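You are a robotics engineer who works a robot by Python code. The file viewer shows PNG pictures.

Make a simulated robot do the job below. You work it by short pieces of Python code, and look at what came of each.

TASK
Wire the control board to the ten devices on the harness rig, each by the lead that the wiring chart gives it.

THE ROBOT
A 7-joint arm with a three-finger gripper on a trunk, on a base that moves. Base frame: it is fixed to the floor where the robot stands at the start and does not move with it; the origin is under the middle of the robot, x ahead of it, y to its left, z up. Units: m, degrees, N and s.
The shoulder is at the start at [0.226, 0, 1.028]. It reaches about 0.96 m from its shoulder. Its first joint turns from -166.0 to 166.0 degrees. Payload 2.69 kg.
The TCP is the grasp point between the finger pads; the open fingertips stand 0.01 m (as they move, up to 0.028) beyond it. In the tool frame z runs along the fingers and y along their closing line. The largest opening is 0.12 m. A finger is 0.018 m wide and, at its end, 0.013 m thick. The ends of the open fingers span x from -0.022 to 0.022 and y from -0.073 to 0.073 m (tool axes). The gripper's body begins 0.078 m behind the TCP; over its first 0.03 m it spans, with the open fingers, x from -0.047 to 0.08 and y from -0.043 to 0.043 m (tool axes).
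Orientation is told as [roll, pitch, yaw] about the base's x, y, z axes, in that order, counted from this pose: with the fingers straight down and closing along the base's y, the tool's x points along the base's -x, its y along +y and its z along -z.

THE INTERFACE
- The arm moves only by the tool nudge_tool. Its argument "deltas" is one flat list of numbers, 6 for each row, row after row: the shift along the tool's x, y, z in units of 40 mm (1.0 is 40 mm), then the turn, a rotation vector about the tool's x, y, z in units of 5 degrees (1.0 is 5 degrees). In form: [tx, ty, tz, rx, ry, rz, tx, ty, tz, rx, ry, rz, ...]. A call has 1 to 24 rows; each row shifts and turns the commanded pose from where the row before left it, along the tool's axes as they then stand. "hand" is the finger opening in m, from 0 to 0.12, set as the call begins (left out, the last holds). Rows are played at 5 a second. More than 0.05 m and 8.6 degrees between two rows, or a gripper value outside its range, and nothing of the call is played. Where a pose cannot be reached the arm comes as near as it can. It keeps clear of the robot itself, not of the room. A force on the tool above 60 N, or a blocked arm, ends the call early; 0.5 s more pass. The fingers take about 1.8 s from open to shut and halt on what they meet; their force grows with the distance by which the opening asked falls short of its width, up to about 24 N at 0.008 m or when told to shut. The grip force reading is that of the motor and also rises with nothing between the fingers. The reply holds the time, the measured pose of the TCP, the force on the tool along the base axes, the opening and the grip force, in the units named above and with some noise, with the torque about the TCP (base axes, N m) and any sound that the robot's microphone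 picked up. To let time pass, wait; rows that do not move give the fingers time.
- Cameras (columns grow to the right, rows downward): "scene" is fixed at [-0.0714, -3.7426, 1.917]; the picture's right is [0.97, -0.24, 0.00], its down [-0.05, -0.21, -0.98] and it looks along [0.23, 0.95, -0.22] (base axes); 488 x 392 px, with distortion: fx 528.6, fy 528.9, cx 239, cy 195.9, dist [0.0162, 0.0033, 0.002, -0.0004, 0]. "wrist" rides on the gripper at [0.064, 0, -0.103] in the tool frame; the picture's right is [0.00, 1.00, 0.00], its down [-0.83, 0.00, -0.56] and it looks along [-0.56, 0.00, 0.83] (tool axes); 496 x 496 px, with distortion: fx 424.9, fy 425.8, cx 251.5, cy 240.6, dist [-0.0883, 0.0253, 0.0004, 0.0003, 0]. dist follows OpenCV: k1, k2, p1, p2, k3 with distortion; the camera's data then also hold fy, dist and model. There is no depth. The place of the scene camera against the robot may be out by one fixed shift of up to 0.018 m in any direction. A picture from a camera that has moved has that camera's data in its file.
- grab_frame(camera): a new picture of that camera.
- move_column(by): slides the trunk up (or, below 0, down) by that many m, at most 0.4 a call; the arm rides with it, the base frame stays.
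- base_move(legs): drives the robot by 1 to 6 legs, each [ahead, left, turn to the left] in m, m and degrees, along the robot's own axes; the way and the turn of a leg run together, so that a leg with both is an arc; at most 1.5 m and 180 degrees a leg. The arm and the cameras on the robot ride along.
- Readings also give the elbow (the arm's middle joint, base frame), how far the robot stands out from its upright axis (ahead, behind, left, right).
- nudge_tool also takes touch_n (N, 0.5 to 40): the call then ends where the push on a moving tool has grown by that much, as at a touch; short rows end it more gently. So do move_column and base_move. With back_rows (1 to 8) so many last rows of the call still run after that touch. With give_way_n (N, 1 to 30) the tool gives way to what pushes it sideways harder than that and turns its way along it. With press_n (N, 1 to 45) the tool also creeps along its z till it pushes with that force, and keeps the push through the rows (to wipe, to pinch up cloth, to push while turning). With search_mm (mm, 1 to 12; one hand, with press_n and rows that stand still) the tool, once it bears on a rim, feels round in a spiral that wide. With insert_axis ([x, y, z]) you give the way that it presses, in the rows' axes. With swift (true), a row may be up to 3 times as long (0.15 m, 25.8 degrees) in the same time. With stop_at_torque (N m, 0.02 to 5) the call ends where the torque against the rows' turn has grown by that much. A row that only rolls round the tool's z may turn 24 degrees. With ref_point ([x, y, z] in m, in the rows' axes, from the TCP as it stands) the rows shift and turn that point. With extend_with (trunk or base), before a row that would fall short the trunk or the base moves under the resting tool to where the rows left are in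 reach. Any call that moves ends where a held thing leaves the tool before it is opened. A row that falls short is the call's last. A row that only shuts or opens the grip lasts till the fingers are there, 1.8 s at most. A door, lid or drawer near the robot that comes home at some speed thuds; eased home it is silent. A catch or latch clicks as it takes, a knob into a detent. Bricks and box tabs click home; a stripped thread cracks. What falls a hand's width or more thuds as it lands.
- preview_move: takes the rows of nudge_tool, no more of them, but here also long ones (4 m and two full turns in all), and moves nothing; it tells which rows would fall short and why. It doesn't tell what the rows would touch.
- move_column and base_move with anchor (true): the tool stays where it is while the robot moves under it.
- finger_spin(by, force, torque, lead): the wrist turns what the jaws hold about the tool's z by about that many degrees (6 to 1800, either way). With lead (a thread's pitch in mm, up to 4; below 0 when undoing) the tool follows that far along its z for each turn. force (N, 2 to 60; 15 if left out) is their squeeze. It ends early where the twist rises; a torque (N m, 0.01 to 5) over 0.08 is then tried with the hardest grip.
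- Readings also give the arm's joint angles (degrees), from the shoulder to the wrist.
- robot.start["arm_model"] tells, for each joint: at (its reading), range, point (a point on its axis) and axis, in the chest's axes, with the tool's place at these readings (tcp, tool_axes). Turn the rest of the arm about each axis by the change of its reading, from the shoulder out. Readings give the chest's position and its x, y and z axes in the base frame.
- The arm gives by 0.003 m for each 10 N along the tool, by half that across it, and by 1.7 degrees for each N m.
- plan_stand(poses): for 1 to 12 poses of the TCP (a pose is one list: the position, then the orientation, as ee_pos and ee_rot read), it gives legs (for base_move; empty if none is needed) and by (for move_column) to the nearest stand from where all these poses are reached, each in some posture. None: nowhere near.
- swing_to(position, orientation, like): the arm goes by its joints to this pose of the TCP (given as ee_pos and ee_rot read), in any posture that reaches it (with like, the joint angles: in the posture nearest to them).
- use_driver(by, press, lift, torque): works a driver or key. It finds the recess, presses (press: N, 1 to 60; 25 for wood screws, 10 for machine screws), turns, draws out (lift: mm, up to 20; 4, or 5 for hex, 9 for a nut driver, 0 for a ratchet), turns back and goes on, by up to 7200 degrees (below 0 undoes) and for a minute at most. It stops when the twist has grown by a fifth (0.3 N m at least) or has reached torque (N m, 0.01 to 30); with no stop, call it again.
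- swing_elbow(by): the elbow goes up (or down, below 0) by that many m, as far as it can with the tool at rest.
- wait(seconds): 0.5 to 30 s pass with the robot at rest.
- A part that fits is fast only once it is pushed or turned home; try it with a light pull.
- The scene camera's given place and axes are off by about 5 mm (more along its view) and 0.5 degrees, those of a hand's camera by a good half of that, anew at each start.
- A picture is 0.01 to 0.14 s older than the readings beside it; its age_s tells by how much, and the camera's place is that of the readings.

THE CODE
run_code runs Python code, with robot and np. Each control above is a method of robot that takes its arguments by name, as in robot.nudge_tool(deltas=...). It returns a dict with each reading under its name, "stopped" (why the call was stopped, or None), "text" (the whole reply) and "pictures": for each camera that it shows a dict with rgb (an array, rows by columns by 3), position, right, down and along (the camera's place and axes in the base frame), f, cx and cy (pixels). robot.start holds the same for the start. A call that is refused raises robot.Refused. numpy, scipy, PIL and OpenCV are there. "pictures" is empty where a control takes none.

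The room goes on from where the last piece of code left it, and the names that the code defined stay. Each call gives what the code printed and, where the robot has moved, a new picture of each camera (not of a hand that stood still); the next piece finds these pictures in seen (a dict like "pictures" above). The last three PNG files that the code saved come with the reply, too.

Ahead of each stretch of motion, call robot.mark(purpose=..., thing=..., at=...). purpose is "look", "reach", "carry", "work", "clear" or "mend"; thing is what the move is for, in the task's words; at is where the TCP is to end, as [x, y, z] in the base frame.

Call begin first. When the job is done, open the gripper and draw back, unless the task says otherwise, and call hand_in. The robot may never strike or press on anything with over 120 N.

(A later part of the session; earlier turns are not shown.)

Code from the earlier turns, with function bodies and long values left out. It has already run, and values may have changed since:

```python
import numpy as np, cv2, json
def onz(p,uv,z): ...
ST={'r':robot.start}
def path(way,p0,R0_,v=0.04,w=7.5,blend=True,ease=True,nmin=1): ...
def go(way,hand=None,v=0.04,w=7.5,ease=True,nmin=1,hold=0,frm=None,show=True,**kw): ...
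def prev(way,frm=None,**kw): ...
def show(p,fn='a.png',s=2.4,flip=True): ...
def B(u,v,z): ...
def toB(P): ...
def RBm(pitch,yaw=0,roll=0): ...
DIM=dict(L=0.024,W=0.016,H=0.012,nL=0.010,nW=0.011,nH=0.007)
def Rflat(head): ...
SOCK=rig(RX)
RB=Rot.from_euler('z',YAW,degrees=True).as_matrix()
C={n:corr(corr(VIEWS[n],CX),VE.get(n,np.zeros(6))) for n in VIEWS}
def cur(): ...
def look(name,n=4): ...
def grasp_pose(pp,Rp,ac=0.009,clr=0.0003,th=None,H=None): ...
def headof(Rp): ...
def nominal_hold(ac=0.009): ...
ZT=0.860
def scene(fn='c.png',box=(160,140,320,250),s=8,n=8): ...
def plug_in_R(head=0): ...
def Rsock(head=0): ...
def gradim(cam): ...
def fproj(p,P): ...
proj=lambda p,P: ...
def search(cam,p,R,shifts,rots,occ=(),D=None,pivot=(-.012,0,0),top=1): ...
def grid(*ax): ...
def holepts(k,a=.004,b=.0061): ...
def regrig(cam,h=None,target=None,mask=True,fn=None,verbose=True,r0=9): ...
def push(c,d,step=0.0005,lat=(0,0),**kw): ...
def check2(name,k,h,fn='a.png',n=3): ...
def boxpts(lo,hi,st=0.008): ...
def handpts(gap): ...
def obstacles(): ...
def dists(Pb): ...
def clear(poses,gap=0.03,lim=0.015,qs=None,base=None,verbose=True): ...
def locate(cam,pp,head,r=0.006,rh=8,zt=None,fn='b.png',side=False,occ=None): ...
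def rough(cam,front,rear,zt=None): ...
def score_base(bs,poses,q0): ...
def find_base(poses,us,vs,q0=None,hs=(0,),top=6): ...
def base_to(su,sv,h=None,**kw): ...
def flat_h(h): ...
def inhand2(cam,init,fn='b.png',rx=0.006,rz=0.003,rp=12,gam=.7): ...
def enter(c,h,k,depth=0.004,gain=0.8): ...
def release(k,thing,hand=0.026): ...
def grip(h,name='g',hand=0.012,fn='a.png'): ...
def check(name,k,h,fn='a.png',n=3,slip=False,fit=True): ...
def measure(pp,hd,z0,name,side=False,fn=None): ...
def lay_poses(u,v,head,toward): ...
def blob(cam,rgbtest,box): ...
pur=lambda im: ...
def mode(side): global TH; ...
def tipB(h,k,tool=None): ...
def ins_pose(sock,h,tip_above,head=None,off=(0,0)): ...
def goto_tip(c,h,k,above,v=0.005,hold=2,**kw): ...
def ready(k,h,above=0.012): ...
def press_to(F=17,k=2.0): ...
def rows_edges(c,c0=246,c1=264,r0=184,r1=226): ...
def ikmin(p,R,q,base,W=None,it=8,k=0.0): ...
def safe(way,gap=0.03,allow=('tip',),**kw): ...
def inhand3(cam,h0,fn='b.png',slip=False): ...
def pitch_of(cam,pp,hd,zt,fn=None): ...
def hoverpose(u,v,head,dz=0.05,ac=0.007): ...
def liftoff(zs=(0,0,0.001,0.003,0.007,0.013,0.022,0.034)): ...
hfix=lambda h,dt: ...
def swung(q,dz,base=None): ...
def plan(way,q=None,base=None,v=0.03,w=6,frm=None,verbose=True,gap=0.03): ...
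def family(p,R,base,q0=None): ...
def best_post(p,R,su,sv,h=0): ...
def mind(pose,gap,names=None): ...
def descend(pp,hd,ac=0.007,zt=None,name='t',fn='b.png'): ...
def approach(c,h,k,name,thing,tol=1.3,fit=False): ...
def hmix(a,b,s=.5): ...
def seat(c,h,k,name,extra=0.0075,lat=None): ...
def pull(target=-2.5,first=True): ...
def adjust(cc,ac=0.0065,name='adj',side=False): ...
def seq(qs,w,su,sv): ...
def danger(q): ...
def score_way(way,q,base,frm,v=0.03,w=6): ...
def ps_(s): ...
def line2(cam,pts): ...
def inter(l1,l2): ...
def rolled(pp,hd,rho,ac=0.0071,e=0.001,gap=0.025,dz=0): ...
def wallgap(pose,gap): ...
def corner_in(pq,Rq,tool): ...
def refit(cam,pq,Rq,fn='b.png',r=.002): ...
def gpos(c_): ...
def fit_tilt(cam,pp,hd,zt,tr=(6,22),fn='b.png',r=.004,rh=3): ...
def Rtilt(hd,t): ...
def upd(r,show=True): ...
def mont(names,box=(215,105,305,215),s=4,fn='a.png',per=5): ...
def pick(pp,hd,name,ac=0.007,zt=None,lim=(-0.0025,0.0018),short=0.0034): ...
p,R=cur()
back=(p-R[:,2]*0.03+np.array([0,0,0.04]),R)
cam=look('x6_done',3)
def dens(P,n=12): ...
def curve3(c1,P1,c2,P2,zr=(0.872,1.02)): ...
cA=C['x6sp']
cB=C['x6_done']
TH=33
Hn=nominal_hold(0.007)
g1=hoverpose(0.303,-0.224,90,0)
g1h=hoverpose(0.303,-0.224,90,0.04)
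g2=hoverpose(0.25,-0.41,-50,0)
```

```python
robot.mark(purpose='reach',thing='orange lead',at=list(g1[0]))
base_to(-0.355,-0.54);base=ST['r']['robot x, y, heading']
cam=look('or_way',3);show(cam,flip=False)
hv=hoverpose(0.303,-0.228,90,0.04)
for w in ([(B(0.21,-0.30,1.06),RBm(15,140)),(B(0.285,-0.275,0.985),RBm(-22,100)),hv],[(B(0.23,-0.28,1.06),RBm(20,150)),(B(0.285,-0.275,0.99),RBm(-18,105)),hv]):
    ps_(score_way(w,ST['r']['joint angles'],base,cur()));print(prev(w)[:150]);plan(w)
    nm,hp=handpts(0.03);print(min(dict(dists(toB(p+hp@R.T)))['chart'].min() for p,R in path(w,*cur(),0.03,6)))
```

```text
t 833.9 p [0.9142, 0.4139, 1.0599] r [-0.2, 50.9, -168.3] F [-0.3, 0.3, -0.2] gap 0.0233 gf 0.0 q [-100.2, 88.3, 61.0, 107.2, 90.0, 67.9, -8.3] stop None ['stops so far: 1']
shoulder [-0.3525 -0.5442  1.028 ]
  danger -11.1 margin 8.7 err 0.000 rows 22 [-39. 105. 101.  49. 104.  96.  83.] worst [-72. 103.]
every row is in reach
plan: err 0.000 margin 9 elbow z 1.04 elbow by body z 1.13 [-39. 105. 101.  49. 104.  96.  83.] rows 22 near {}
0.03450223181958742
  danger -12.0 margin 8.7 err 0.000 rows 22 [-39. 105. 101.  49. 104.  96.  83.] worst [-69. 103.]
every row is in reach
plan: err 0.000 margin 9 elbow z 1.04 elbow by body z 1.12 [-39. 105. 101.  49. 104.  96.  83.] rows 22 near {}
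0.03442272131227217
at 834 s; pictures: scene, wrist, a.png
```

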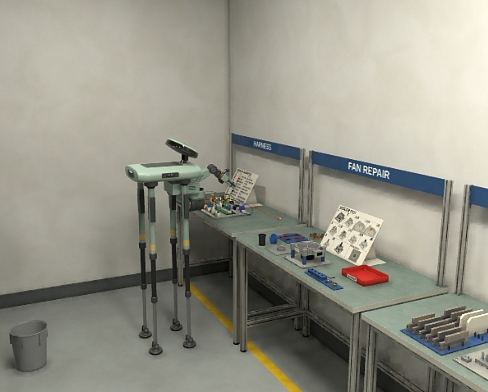

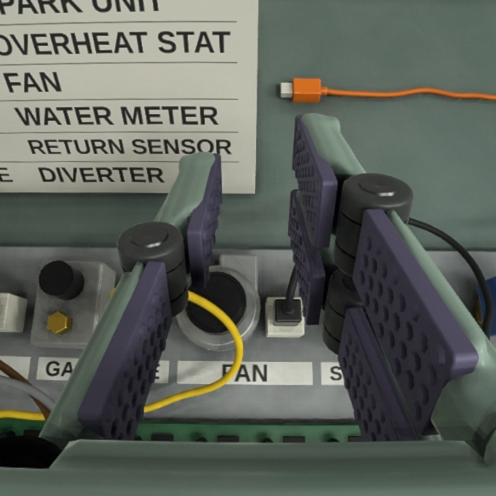

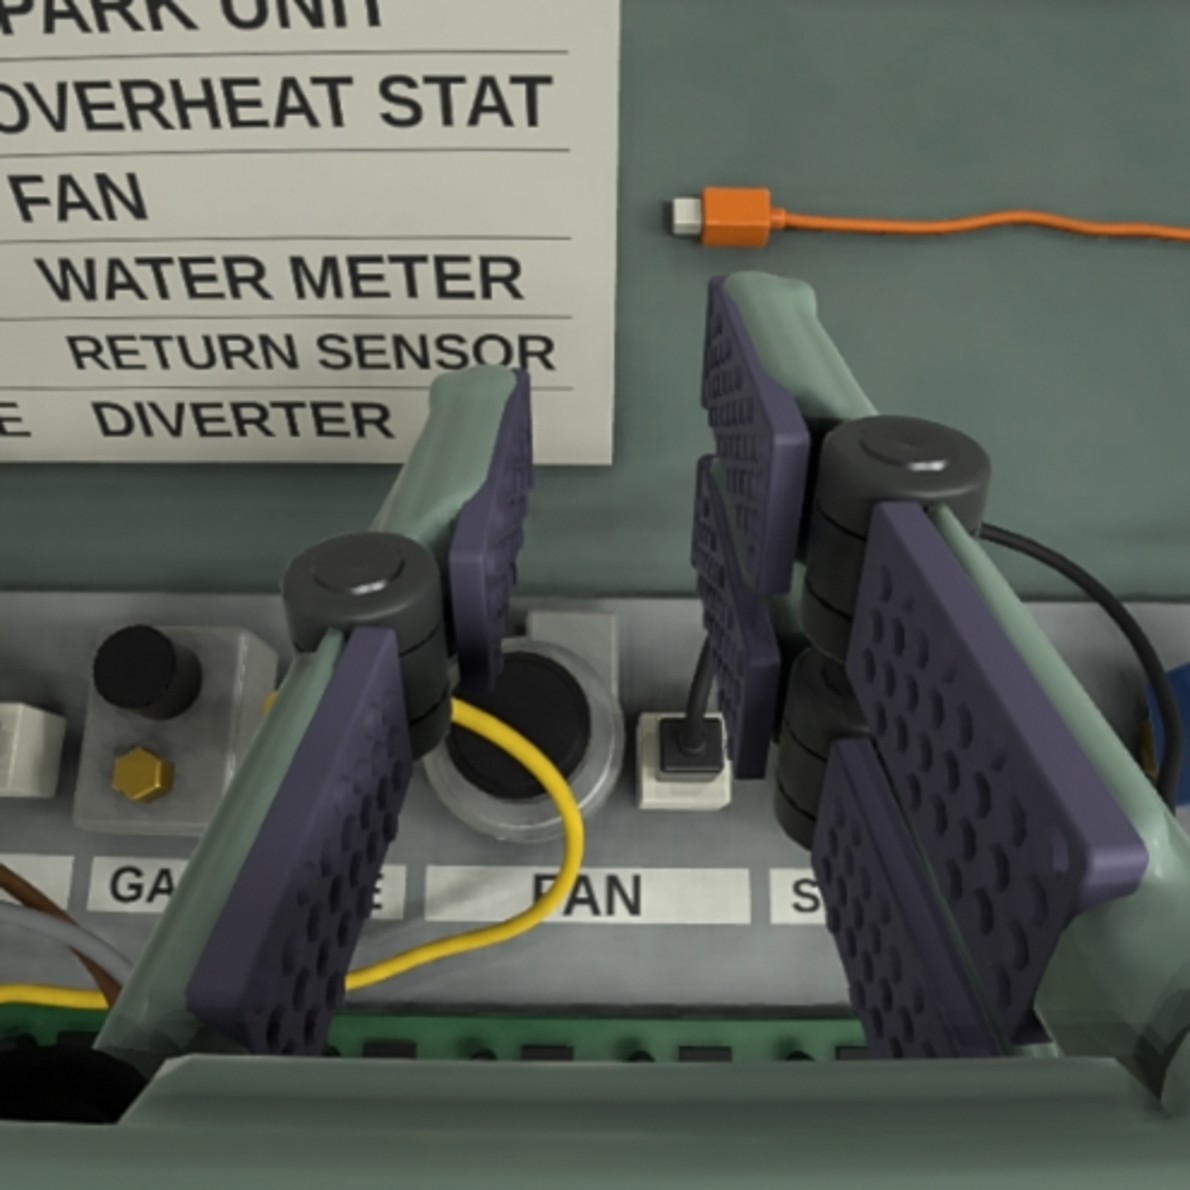

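```python
import inspect
print(toB(cur()[0]),TH,ST)
```

```text
[ 0.1153 -0.1928  1.0613] 33 {'r': {'stopped': None, 'text': 'time_s: 833.9\nee_pos: [0.9142, 0.4139, 1.0599]\nee_rot: [-0.2, 50.9, -168.3]\nwrist_force: [-0.3, 0.3, -0.2]\nmoment: [0.0, 0.01, -0.02]\nfinger_gap: 0.0233\ngrip_force: 0.0\njoint angles: [-100.2, 88.3, 61.0, 107.2, 90.0, 67.9, -8.3]\nelbow: [0.4224, 0.3258, 1.0341]\ntrunk travel left (down, up): [-0.606, 0.007]\nrobot x, y, heading: [0.3052, -0.0695, 11.5]\nstands out: [0.728, 0.306, 0.427, 0.306]\nchest position: [0.4284, -0.0427, 1.0277]\nchest axes: [[0.9799, 0.1996, 0.0002], [-0.1996, 0.9799, 0.0001], [-0.0002, -0.0001, 1.0]]\nstops so far: 1', 'time_s': 833.9, 'ee_pos': [0.9142, 0.4139, 1.0599], 'ee_rot': [-0.2, 50.9, -168.3], 'wrist_force': [-0.3, 0.3, -0.2], 'moment': [0.0, 0.01, -0.02], 'finger_gap': 0.0233, 'grip_force': 0.0, 'joint angles': [-100.2, 88.3, 61.0, 107.2, 90.0, 67.9, -8.3], 'elbow': [0.4224, 0.3258, 1.0341], 'trunk travel left (down, up)': [-0.606, 0.007], 'robot x, y, heading': [0.3052, -0.0695, 11.5], 'stands out': [0.728, 0.306, 0.427, 0.306], 'chest position': [0.4284, -0.0427, 1.0277], 'chest axes': [[0.9799, 0.1996, 0.0002], [-0.1996, 0.9799, 0.0001], [-0.0002, -0.0001, 1.0]], 'stops so far': 1, 'pictures': {}}, 'grip': {'position': array([0.945 , 0.1696, 0.9617]), 'right': array([ 0.8182,  0.5748, -0.0069]), 'down': array([ 0.2924, -0.4058,  0.866 ]), 'along': array([ 0.4949, -0.7106, -0.5001]), 'f': 424.9, 'cx': 251.5, 'cy': 240.6, 'fy': 425.8, 'dist': array([-0.0883,  0.0253,  0.0004,  0.0003,  0.    ]), 'model': 'radial', 'age_s': 0.023, 'rgb': array([[[ 96, 109, 101],
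        [ 96, 109, 101],
        [ 96, 110, 101],
        ...,
        [ 37,  43,  39],
        [ 37,  44,  39],
        [ 36,  44,  39]],

       [[ 96, 109, 102],
        [ 96, 110, 102],
        [ 95, 110, 101],
        ...,
        [ 36,  43,  38],
        [ 36,  43,  39],
        [ 36,  44,  39]],

       [[ 96, 109, 102],
        [ 96, 110, 102],
        [ 95, 109, 101],
        ...,
        [ 35,  43,  38],
        [ 36,  43,  39],
        [ 36,  43,  39]],

       ...,

       [[ 56,  67,  59],
        [ 56,  68,  59],
        [ 56,  68,  59],
        ...,
        [ 57,  69,  61],
        [ 57,  69,  60],
        [ 56,  68,  60]],

       [[ 57,  68,  60],
        [ 57,  68,  59],
        [ 56,  68,  59],
        ...,
        [ 56,  68,  60],
        [ 56,  68,  60],
        [ 56,  68,  60]],

       [[ 55,  67,  58],
        [ 56,  68,  60],
        [ 56,  68,  59],
        ...,
        [ 57,  68,  61],
        [ 57,  68,  60],
        [ 57,  68,  60]]], shape=(496, 496, 3), dtype=uint8), 'ee_pos': array([1.002 , 0.0874, 0.8968]), 'ee_rot': array([ -0.2, -26.1, -55.2]), 'gap': 0.0158, 'base': [0.1527, -0.1168, 11.3], 'tool': (array([1.0038, 0.0879, 0.8977]), array([[-0.5129,  0.8222,  0.2466],
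       [ 0.7375,  0.5691, -0.3635],
       [-0.4392, -0.0046, -0.8984]])), 'gx': array([[[ 0.    ,  0.    ,  0.    ],
        [-0.0576,  0.3056, -0.067 ],
        [-0.045 ,  0.2312, -0.089 ],
        ...,
        [-0.1843,  0.4356,  0.0016],
        [-0.4716,  0.5014,  0.073 ],
        [ 0.    ,  0.    ,  0.    ]],

       [[ 0.    ,  0.    ,  0.    ],
        [-0.2696,  0.2324, -0.3047],
        [-0.1916, -0.0617, -0.3625],
        ...,
        [-0.3824,  0.1512,  0.0893],
        [-0.0927,  0.4172,  0.3726],
        [ 0.    ,  0.    ,  0.    ]],

       [[ 0.    ,  0.    ,  0.    ],
        [-0.2367,  0.1378, -0.1969],
        [-0.102 ,  0.0229, -0.1751],
        ...,
        [-0.0934, -0.0492,  0.3541],
        [ 0.2567,  0.0677,  0.496 ],
        [ 0.    ,  0.    ,  0.    ]],

       ...,

       [[ 0.    ,  0.    ,  0.    ],
        [-0.0713,  0.2158, -0.1276],
        [ 0.2197,  0.1078, -0.0573],
        ...,
        [ 0.2347,  0.1593, -0.0574],
        [-0.305 , -0.2764, -0.2987],
        [ 0.    ,  0.    ,  0.    ]],

       [[ 0.    ,  0.    ,  0.    ],
        [-0.2042,  0.1339, -0.2128],
        [-0.1902,  0.0542, -0.087 ],
        ...,
        [ 0.0721,  0.0512, -0.0591],
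        [-0.0589, -0.0537, -0.1289],
        [ 0.    ,  0.    ,  0.    ]],

       [[ 0.    ,  0.    ,  0.    ],
        [ 0.2953,  0.3359,  0.2865],
        [ 0.0748,  0.1357, -0.1549],
        ...,
        [ 0.0737,  0.0006, -0.2833],
        [ 0.0002, -0.0008, -0.3535],
        [ 0.    ,  0.    ,  0.    ]]], shape=(496, 496, 3), dtype=float32), 'gy': array([[[ 0.    ,  0.    ,  0.    ],
        [ 0.    ,  0.    ,  0.    ],
        [ 0.    ,  0.    ,  0.    ],
        ...,
        [ 0.    ,  0.    ,  0.    ],
        [ 0.    ,  0.    ,  0.    ],
        [ 0.    ,  0.    ,  0.    ]],

       [[-0.0007,  0.0525,  0.2721],
        [-0.0446,  0.168 ,  0.2727],
        [-0.1798, -0.1153,  0.1421],
        ...,
        [-0.8044, -0.0677, -0.4244],
        [-0.4558, -0.4172, -0.089 ],
        [-0.0761, -0.5014, -0.0014]],

       [[ 0.0005,  0.0106, -0.2171],
        [ 0.0446,  0.0426, -0.    ],
        [ 0.2119,  0.0521,  0.2164],
        ...,
        [-0.021 ,  0.0485, -0.    ],
        [ 0.1992, -0.1502, -0.0003],
        [ 0.0535, -0.434 , -0.0014]],

       ...,

       [[ 0.2759, -0.0681,  0.6015],
        [ 0.3359,  0.0391,  0.3622],
        [ 0.2937,  0.2131,  0.6213],
        ...,
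        [-0.3344, -0.2653,  0.1446],
        [-0.2923, -0.0674,  0.3144],
        [-0.06  , -0.0682,  0.4134]],

       [[-0.3666, -0.0666, -0.2118],
        [-0.0597, -0.0002,  0.257 ],
        [ 0.0001,  0.0535,  0.2023],
        ...,
        [ 0.0582, -0.3314,  0.1418],
        [ 0.0735, -0.2787,  0.0868],
        [ 0.3635, -0.0558,  0.0869]],

       [[ 0.    ,  0.    ,  0.    ],
        [ 0.    ,  0.    ,  0.    ],
        [ 0.    ,  0.    ,  0.    ],
        ...,
        [ 0.    ,  0.    ,  0.    ],
        [ 0.    ,  0.    ,  0.    ],
        [ 0.    ,  0.    ,  0.    ]]], shape=(496, 496, 3), dtype=float32)}, 'touched': np.True_, 'pp': (array([ 0.815 , -0.0268,  0.8666]), np.float64(-177.99661583738398)), 'head': 0, 'qplan': array([-38.5443, 104.7086, 101.0068,  49.4244, 104.4575,  96.4623,  82.6015]), 'dh': 0}
at 834 s; pictures: none, as the robot has not moved
```

```python
hv=hoverpose(0.303,-0.228,90,0.04)
w=[(B(0.21,-0.30,1.06),RBm(15,140)),(B(0.285,-0.275,0.985),RBm(-22,100)),hv]
ps_(score_way(w,ST['r']['joint angles'],base,cur())); plan(w,gap=0.03)
robot.mark(purpose='reach',thing='orange lead',at=list(hv[0]))
r=go(w,hand=0.03,v=0.032,w=7,hold=1)
cam=look('orL',3);show(cam,flip=False)
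```

```text
(c, h, k, name, extra=0.0075, lat=None)
  danger -11.1 margin 8.7 err 0.000 rows 22 [-39. 105. 101.  49. 104.  96.  83.] worst [-72. 103.]
plan: err 0.000 margin 9 elbow z 1.04 elbow by body z 1.13 [-39. 105. 101.  49. 104.  96.  83.] rows 22 near {}
t 838.1 p [1.1102, 0.3943, 0.9354] r [0.2, -33.2, 101.4] F [0.1, 0.2, 0.0] gap 0.0304 gf 0.1 q [-38.9, 104.8, 101.3, 50.5, 104.2, 96.4, 82.1] stop None ["joints allow a turn about the tool's z of: [90.0, -260.0]", 'stops so far: 1']
at 838 s; pictures: scene, wrist, a.png
```

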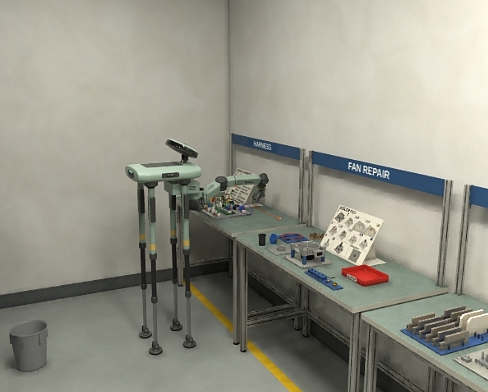

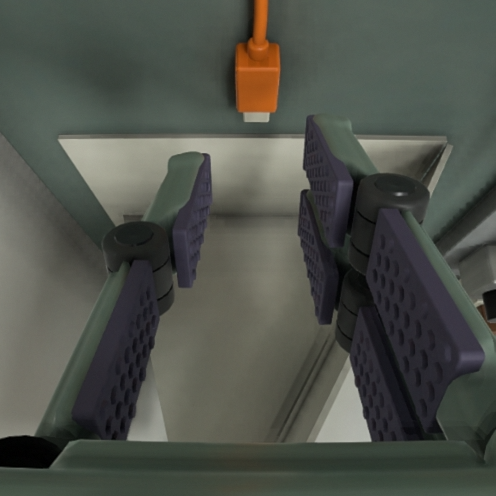

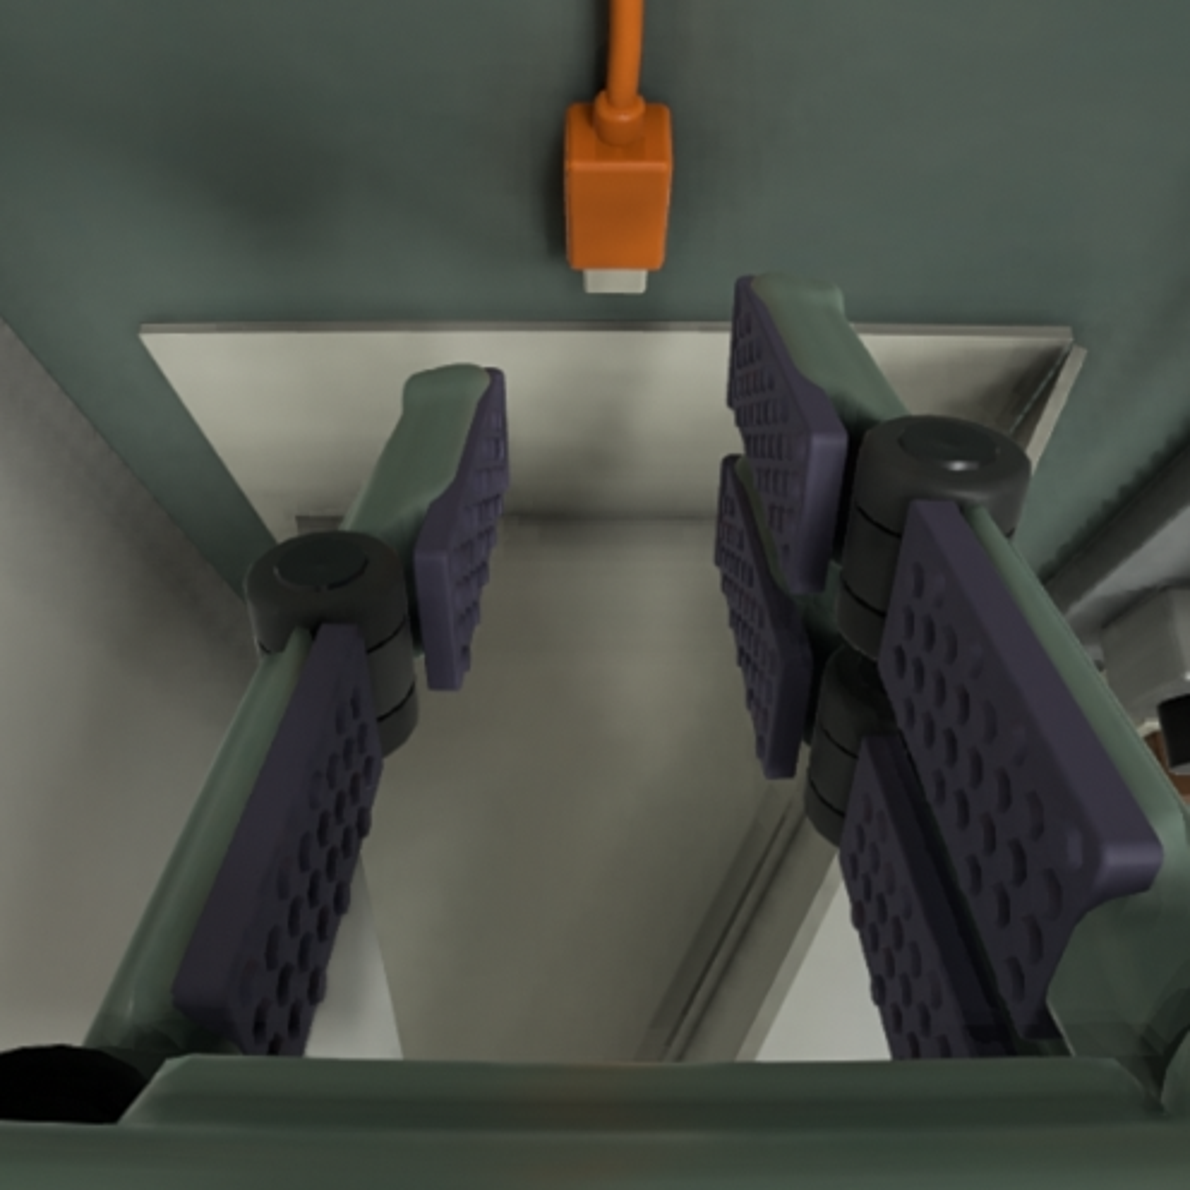

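```python
pp,hd=rough(cam,(257,112),(257.5,67))
print(toB(pp),hd)
pp,hd=locate(cam,pp,hd,0.006,6)
a_,b_,tu=pitch_of(cam,pp,hd,ZT,fn='a.png')
G,Rt=grasp_pose(np.array([pp[0],pp[1],ZT+DIM['H']/2]),Rflat(hd),ac=0.0069,clr=0)
print(toB(G),mind((G,Rt),0.03))
```

```text
[ 0.3032 -0.2223  0.871 ] 90.5701854454185
search score 0.627 [-2.252  -0.2076  0.    ] (0, 0, np.float64(0.0))
fit n 112 rms 0.39 d [0.08 0.08 0.04] [-0.   0.  -0.6] sd [0.14 0.04 0.1 ] [0.1 0.1 0.2] {}
plug at [ 0.3035 -0.2244  0.8666] heading 90.0
search score 0.627 [-0.1  -0.01  0.  ] (0, np.float64(0.0), 0)
fit n 112 rms 0.39 d [0.07 0.01 0.09] [-0.   0.3 -0. ] sd [0.15 0.05 0.13] [0.2 0.4 0.2] {}
tail up 0.3
[ 0.3035 -0.2493  0.8955] {}
at 838 s; pictures: b.png, a.png
```

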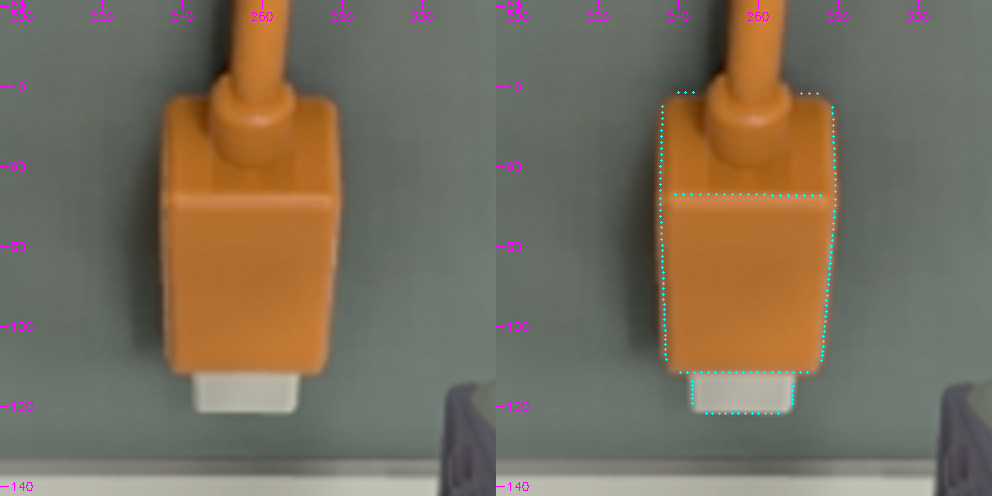

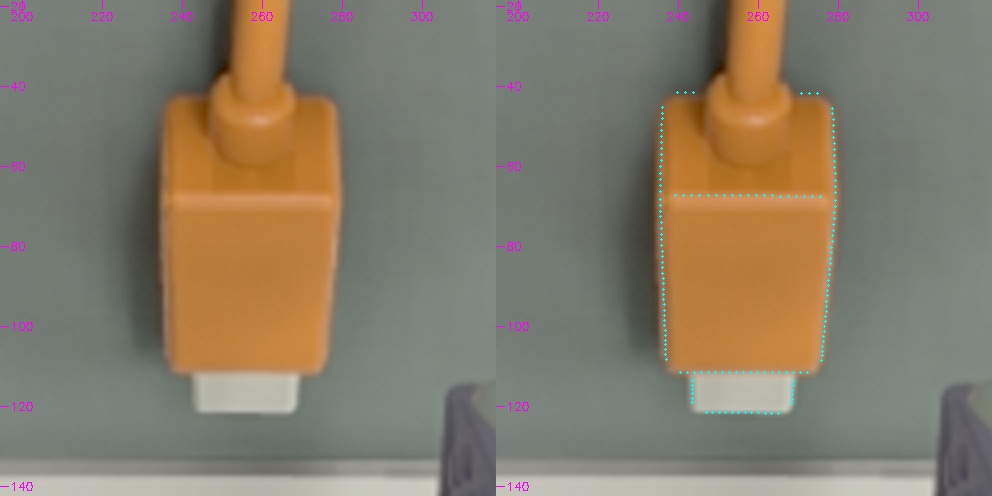

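```python
robot.mark(purpose='reach',thing='orange lead',at=list(G))
HOLD=pick(pp,hd,'orLp',ac=0.0069,lim=(-0.0013,0.0008),short=0.0052)
```

```text
t 841.6 p [1.1092, 0.3943, 0.8957] r [0.1, -33.0, 101.4] F [-0.7, -1.2, 1.8] gap 0.0304 gf 0.1 q [-40.0, 102.2, 102.5, 53.1, 105.1, 94.1, 79.3] stop stopped in row 15: the force on the tool changed by as much as was asked; the commanded pose now lies on the row's line, as far along as the tool got ["joints allow a turn about the tool's z of: [90.0, -260.0]", 'stops so far: 1', "stopped in row 15: the force on the tool changed by as much as was asked; the commanded pose now lies on the row's line, as far along as the tool got"]
corner [ 0.2872 -0.2527  0.8601]
search score 0.614 [0.2 0.5 0. ] (0, 0, np.float64(0.5))
fit n 108 rms 0.38 d [ 0.09 -0.12  0.07] [-0.  -0.  -0.4] sd [0.2  0.04 0.1 ] [0.1 0.1 0.2] {}
plug at [ 0.3031 -0.2242  0.8664] heading 90.1
finger corner a,lat,h [6.3 0.9 7.3]
t 842.6 p [1.1092, 0.3943, 0.8957] r [0.1, -33.0, 101.4] F [0.5, -0.6, 0.6] gap 0.0162 gf 14.8 q [-40.1, 102.2, 102.5, 53.1, 105.1, 94.1, 79.2] stop None ['mean force: [-0.08, 0.15, 0.21]', "joints allow a turn about the tool's z of: [90.0, -260.0]", 'stops so far: 1']
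search score 0.528 [ 0.    0.   -0.15] (0, np.float64(-1.0), 0)
in hand [-5.42  0.03 38.31] tip [-13.67   0.03  43.61] turn [ 0.1 -0.3 -0.1] finger corner a,h [6.3 7.4] W 15.82
at 843 s; pictures: scene, wrist, b.png, a.png
```

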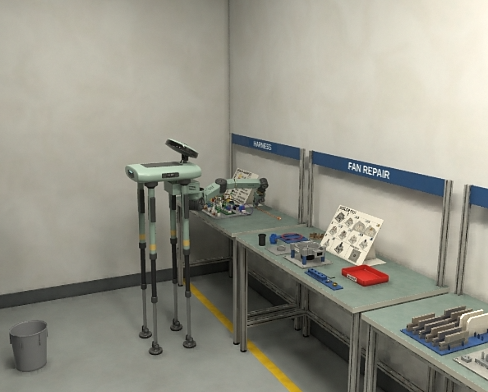

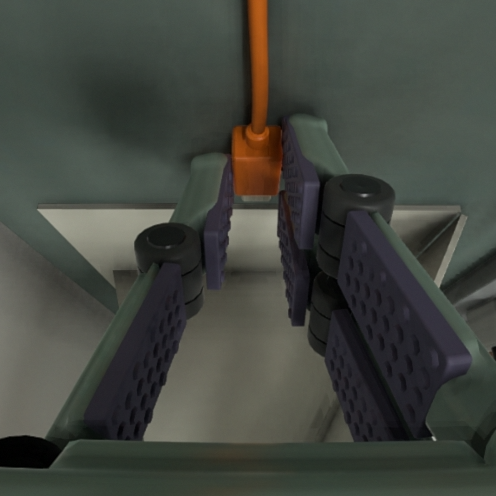

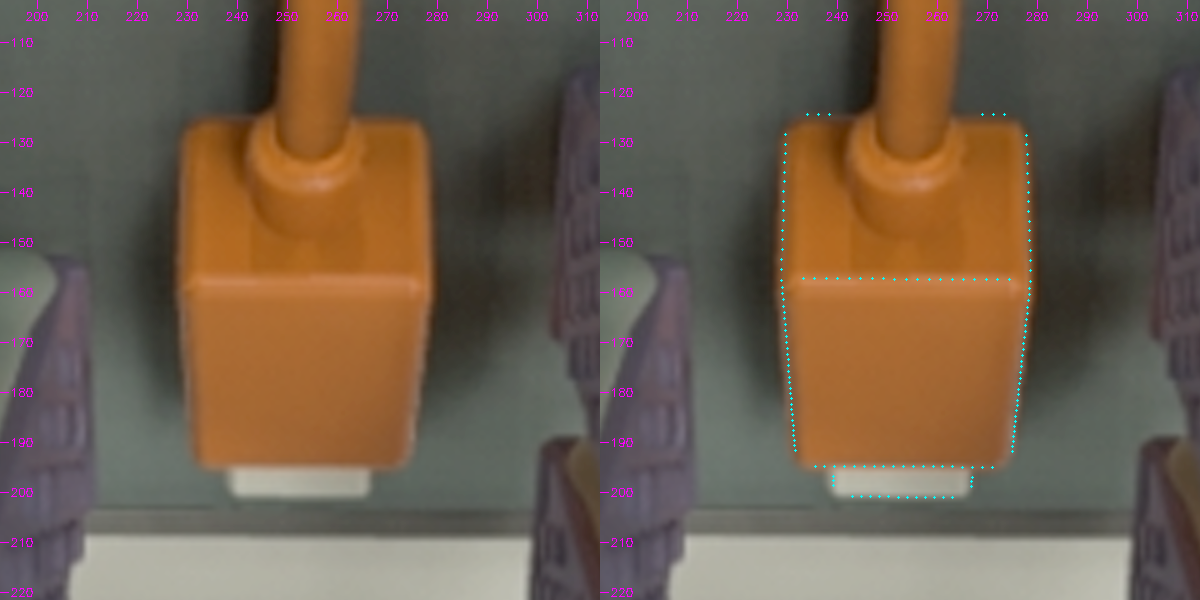

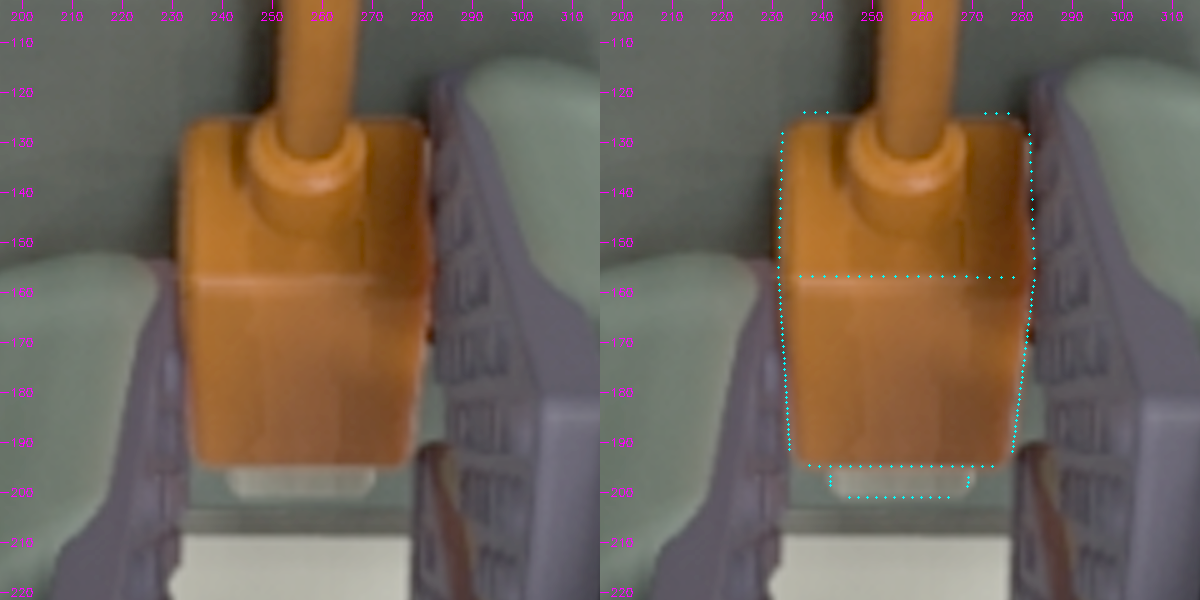

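```python
TH=34;ST['head']=0
T5,R5=ready('X5',HOLD)[0]
robot.mark(purpose='carry',thing='orange lead to X5',at=list(ins_pose('X5',HOLD,0.003)[0]))
liftoff()
TH=33
h2=inhand3(look('orLl',3),HOLD);HOLD=hmix(HOLD,h2,.5);TH=34
T5,R5=ready('X5',HOLD)[0]
print(toB(T5),toB(cur()[0]))
for w in ([(B(0.275,-0.30,1.0),RBm(-20,105)),(B(0.22,-0.31,1.06),RBm(12,140)),(B(0.12,-0.25,1.10),RBm(48,175)),(T5+[0,0,0.08]-RB@[0.004,0,0],R5),(T5-RB@[0.006,0,0],R5)],):
    ps_(score_way(w,ST['r']['joint angles'],base,cur()));plan(w,gap=0.016);print(prev(w))
print([k for k in C.keys()][-40:])
```

```text
t 844.7 p [1.1086, 0.3931, 0.9295] r [0.1, -32.9, 101.5] F [0.2, -0.8, -0.2] gap 0.0162 gf 14.2 q [-39.3, 104.7, 101.6, 51.4, 103.9, 96.1, 81.4] stop None ["joints allow a turn about the tool's z of: [90.0, -260.0]", 'stops so far: 1']
search score 0.531 [ 0.  0. -0.] (0, np.float64(0.0), 0)
in hand [-5.38  0.02 38.39] tip [-13.58   0.03  43.75] turn [ 0.   0.2 -0. ] finger corner a,h [6.3 7.4] W 15.50
[-0.0293 -0.168   0.9759] [ 0.3032 -0.2523  0.9298]
  danger -9.6 margin 6.6 err 0.000 rows 30 [-126.   68.   63.  124.   88.   67.    8.] worst [-70. 105.]
plan: err 0.000 margin 7 elbow z 0.91 elbow by body z 1.14 [-126.   68.   63.  124.   88.   67.    8.] rows 30 near {}
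every row is in reach
['gn4l', 'wtd', 'wte', 'wtf_0', 'wtf_in', 'wts', 'wtsp', 'wt_done', 'wh0', 'wht', 'wha', 'whg', 'whl', 'wh_up', 'wh_up2', 'wh_L0', 'ova', 'ovb', 'ovc_0', 'ovc_in', 'ovs', 'ovsp', 'ovs2', 'wh2a', 'wh2b', 'wh2c', 'wh2g', 'wh2l', 'x6a', 'x6b', 'x6c_0', 'x6c_in', 'x6s', 'x6sp', 'x6_done', 'or_way', 'orL', 'orLpt', 'orLpg', 'orLl']
at 845 s; pictures: scene, wrist, b.png
```

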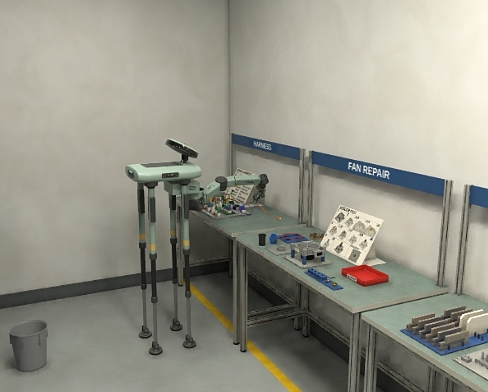

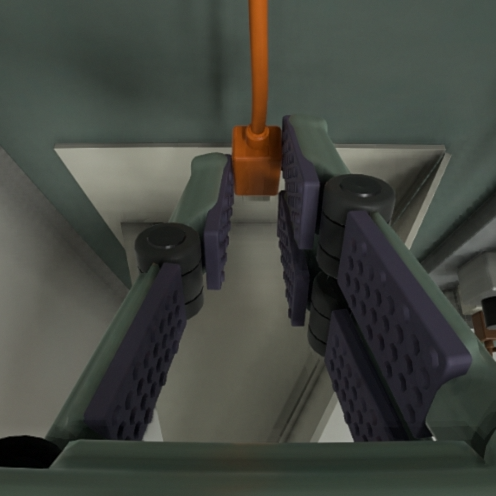

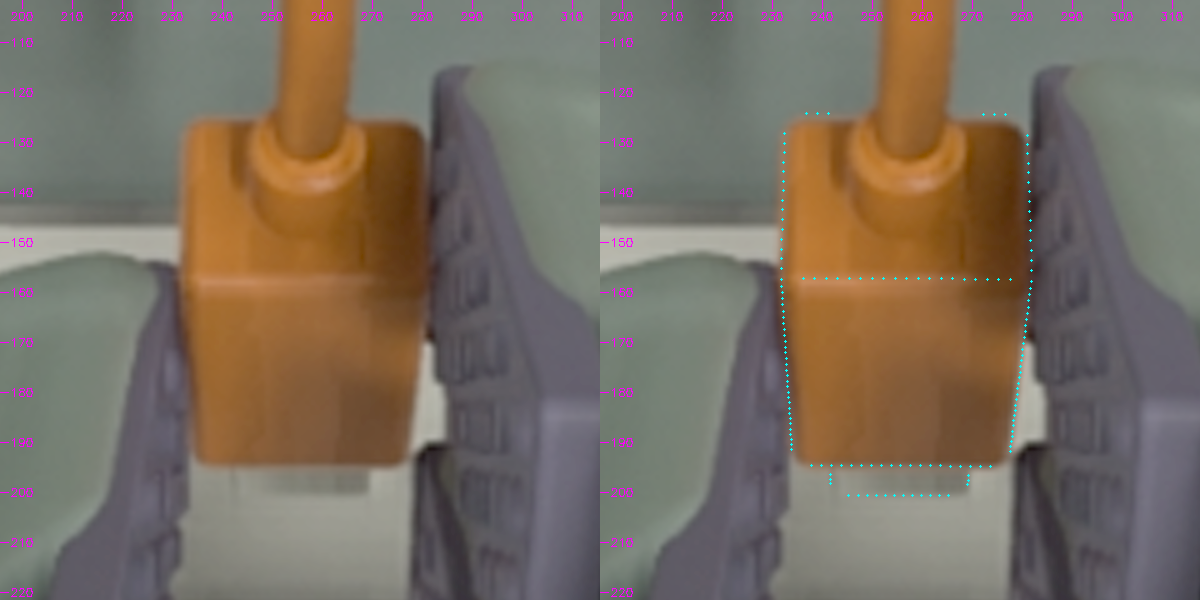

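```python
show(C['or_way'],'a.png',flip=False);show(C['x6_done'],'b.png',flip=False)
print(SOCK)
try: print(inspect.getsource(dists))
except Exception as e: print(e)
for k,v in globals().copy().items():
    if isinstance(v,(dict,list)) and k.isupper() and k not in('C','ST'): print(k,str(v)[:1500])
```

```text
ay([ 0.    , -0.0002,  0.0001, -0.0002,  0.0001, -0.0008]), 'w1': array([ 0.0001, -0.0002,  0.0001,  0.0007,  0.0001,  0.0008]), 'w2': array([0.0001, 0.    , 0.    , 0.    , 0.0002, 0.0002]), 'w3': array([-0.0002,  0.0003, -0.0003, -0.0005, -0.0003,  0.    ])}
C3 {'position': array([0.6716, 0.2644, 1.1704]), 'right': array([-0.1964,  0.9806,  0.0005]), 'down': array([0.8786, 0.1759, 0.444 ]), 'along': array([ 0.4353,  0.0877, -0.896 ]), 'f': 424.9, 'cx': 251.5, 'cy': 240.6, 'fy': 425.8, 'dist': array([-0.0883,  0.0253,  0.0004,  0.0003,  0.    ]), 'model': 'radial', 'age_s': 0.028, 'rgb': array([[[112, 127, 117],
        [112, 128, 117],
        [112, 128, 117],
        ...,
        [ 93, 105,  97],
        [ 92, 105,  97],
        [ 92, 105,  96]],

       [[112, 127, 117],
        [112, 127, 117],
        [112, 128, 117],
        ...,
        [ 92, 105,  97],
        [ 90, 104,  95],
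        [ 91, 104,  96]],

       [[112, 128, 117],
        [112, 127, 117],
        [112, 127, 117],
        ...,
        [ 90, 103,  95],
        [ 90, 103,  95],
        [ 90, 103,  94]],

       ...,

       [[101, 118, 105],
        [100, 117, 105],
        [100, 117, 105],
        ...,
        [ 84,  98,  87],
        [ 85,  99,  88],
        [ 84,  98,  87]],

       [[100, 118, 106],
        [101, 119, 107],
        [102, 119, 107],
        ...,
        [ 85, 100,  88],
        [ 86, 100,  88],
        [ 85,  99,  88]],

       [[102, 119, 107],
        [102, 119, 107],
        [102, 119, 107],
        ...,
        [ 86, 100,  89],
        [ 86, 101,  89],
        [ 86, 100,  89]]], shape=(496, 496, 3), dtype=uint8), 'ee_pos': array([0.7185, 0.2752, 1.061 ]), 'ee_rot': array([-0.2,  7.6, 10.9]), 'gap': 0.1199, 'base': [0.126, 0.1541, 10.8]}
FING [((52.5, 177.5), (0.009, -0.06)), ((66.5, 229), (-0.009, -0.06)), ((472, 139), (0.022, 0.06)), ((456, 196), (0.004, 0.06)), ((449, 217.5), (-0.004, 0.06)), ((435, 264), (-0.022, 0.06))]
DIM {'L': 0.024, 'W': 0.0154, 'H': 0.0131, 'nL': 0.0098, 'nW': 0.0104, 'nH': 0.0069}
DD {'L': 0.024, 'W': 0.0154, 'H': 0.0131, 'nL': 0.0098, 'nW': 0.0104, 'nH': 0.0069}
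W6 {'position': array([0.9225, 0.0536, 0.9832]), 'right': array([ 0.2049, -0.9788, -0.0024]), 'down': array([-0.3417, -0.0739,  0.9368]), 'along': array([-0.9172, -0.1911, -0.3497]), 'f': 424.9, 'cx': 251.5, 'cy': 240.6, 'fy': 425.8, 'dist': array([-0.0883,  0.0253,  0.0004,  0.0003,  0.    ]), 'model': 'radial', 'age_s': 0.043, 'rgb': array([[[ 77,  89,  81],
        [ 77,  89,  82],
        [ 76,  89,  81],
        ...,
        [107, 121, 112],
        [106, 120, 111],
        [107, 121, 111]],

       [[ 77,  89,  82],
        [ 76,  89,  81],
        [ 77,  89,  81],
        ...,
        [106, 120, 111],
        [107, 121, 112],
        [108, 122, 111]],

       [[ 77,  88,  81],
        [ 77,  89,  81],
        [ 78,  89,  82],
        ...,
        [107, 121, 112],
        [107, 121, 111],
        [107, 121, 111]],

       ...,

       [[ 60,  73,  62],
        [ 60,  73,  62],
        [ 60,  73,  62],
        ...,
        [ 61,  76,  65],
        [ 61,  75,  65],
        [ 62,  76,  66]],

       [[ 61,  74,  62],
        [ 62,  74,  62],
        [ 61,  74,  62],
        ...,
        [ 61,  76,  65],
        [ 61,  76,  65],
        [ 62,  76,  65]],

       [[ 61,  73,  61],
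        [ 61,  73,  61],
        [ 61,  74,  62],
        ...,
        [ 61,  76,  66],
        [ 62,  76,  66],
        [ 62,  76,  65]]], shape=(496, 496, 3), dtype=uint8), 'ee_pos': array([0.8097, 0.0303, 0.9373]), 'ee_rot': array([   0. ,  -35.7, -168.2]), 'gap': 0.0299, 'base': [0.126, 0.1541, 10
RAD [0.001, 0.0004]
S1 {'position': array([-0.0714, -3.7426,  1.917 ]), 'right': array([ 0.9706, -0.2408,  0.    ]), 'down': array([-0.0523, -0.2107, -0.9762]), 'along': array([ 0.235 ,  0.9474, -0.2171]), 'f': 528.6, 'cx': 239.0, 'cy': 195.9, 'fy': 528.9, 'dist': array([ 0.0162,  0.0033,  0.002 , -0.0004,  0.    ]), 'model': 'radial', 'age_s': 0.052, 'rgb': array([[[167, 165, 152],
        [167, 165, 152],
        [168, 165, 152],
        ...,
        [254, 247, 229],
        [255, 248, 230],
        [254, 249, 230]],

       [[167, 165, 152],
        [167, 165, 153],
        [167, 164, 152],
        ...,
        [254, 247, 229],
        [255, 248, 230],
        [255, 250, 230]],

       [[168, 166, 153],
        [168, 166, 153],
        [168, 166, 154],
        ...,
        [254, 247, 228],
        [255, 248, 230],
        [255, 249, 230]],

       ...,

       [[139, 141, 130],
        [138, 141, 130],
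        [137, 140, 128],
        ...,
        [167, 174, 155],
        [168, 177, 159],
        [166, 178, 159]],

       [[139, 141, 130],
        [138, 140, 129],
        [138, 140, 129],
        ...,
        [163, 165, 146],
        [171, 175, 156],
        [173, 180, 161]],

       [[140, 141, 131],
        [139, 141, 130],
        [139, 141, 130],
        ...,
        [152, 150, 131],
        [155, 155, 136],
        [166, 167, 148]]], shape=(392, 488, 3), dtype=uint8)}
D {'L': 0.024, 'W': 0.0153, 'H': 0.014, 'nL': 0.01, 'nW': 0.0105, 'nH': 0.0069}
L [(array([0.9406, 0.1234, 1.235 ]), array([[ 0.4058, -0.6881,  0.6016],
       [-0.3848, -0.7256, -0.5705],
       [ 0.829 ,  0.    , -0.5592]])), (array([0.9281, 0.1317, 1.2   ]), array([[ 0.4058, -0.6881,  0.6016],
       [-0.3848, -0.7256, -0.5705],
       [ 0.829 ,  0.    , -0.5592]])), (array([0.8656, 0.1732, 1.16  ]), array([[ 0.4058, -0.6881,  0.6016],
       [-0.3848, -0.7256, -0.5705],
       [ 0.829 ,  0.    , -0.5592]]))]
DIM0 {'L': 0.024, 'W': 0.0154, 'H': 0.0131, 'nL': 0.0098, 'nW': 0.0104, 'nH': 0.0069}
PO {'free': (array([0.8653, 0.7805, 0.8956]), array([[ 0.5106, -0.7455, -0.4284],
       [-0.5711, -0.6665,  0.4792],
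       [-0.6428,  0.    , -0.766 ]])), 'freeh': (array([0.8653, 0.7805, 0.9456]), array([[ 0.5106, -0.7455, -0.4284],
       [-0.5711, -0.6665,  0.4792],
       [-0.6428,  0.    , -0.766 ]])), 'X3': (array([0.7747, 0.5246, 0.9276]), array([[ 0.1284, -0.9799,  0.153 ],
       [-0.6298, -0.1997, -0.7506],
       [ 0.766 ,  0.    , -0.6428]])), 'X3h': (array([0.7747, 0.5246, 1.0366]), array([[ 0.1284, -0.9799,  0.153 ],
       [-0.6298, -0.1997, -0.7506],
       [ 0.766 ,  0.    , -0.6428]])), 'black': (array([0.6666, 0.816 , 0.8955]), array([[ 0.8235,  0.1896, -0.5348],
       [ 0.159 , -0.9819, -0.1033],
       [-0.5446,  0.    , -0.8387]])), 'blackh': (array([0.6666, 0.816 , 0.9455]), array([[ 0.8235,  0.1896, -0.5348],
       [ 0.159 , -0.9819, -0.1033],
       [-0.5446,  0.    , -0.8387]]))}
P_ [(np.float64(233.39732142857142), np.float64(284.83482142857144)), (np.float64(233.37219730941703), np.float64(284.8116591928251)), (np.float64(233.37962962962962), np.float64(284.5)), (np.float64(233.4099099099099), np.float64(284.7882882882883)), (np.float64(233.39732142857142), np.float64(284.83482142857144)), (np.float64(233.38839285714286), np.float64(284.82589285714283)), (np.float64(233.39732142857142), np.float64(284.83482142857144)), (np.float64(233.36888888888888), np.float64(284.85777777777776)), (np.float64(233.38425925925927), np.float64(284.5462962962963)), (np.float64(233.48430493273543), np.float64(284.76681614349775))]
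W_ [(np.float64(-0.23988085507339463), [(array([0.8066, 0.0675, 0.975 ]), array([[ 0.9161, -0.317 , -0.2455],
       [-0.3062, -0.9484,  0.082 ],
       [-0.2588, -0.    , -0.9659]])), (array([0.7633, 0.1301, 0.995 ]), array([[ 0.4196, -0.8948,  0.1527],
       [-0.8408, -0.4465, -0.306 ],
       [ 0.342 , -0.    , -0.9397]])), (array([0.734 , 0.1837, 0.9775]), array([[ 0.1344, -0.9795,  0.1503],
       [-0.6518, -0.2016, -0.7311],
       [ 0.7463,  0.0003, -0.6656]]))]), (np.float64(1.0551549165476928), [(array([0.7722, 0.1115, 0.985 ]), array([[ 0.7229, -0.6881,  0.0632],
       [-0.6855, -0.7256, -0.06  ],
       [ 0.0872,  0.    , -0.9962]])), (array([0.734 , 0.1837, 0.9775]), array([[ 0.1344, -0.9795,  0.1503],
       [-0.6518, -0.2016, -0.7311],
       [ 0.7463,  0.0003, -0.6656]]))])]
at 845 s; pictures: a.png, b.png
```

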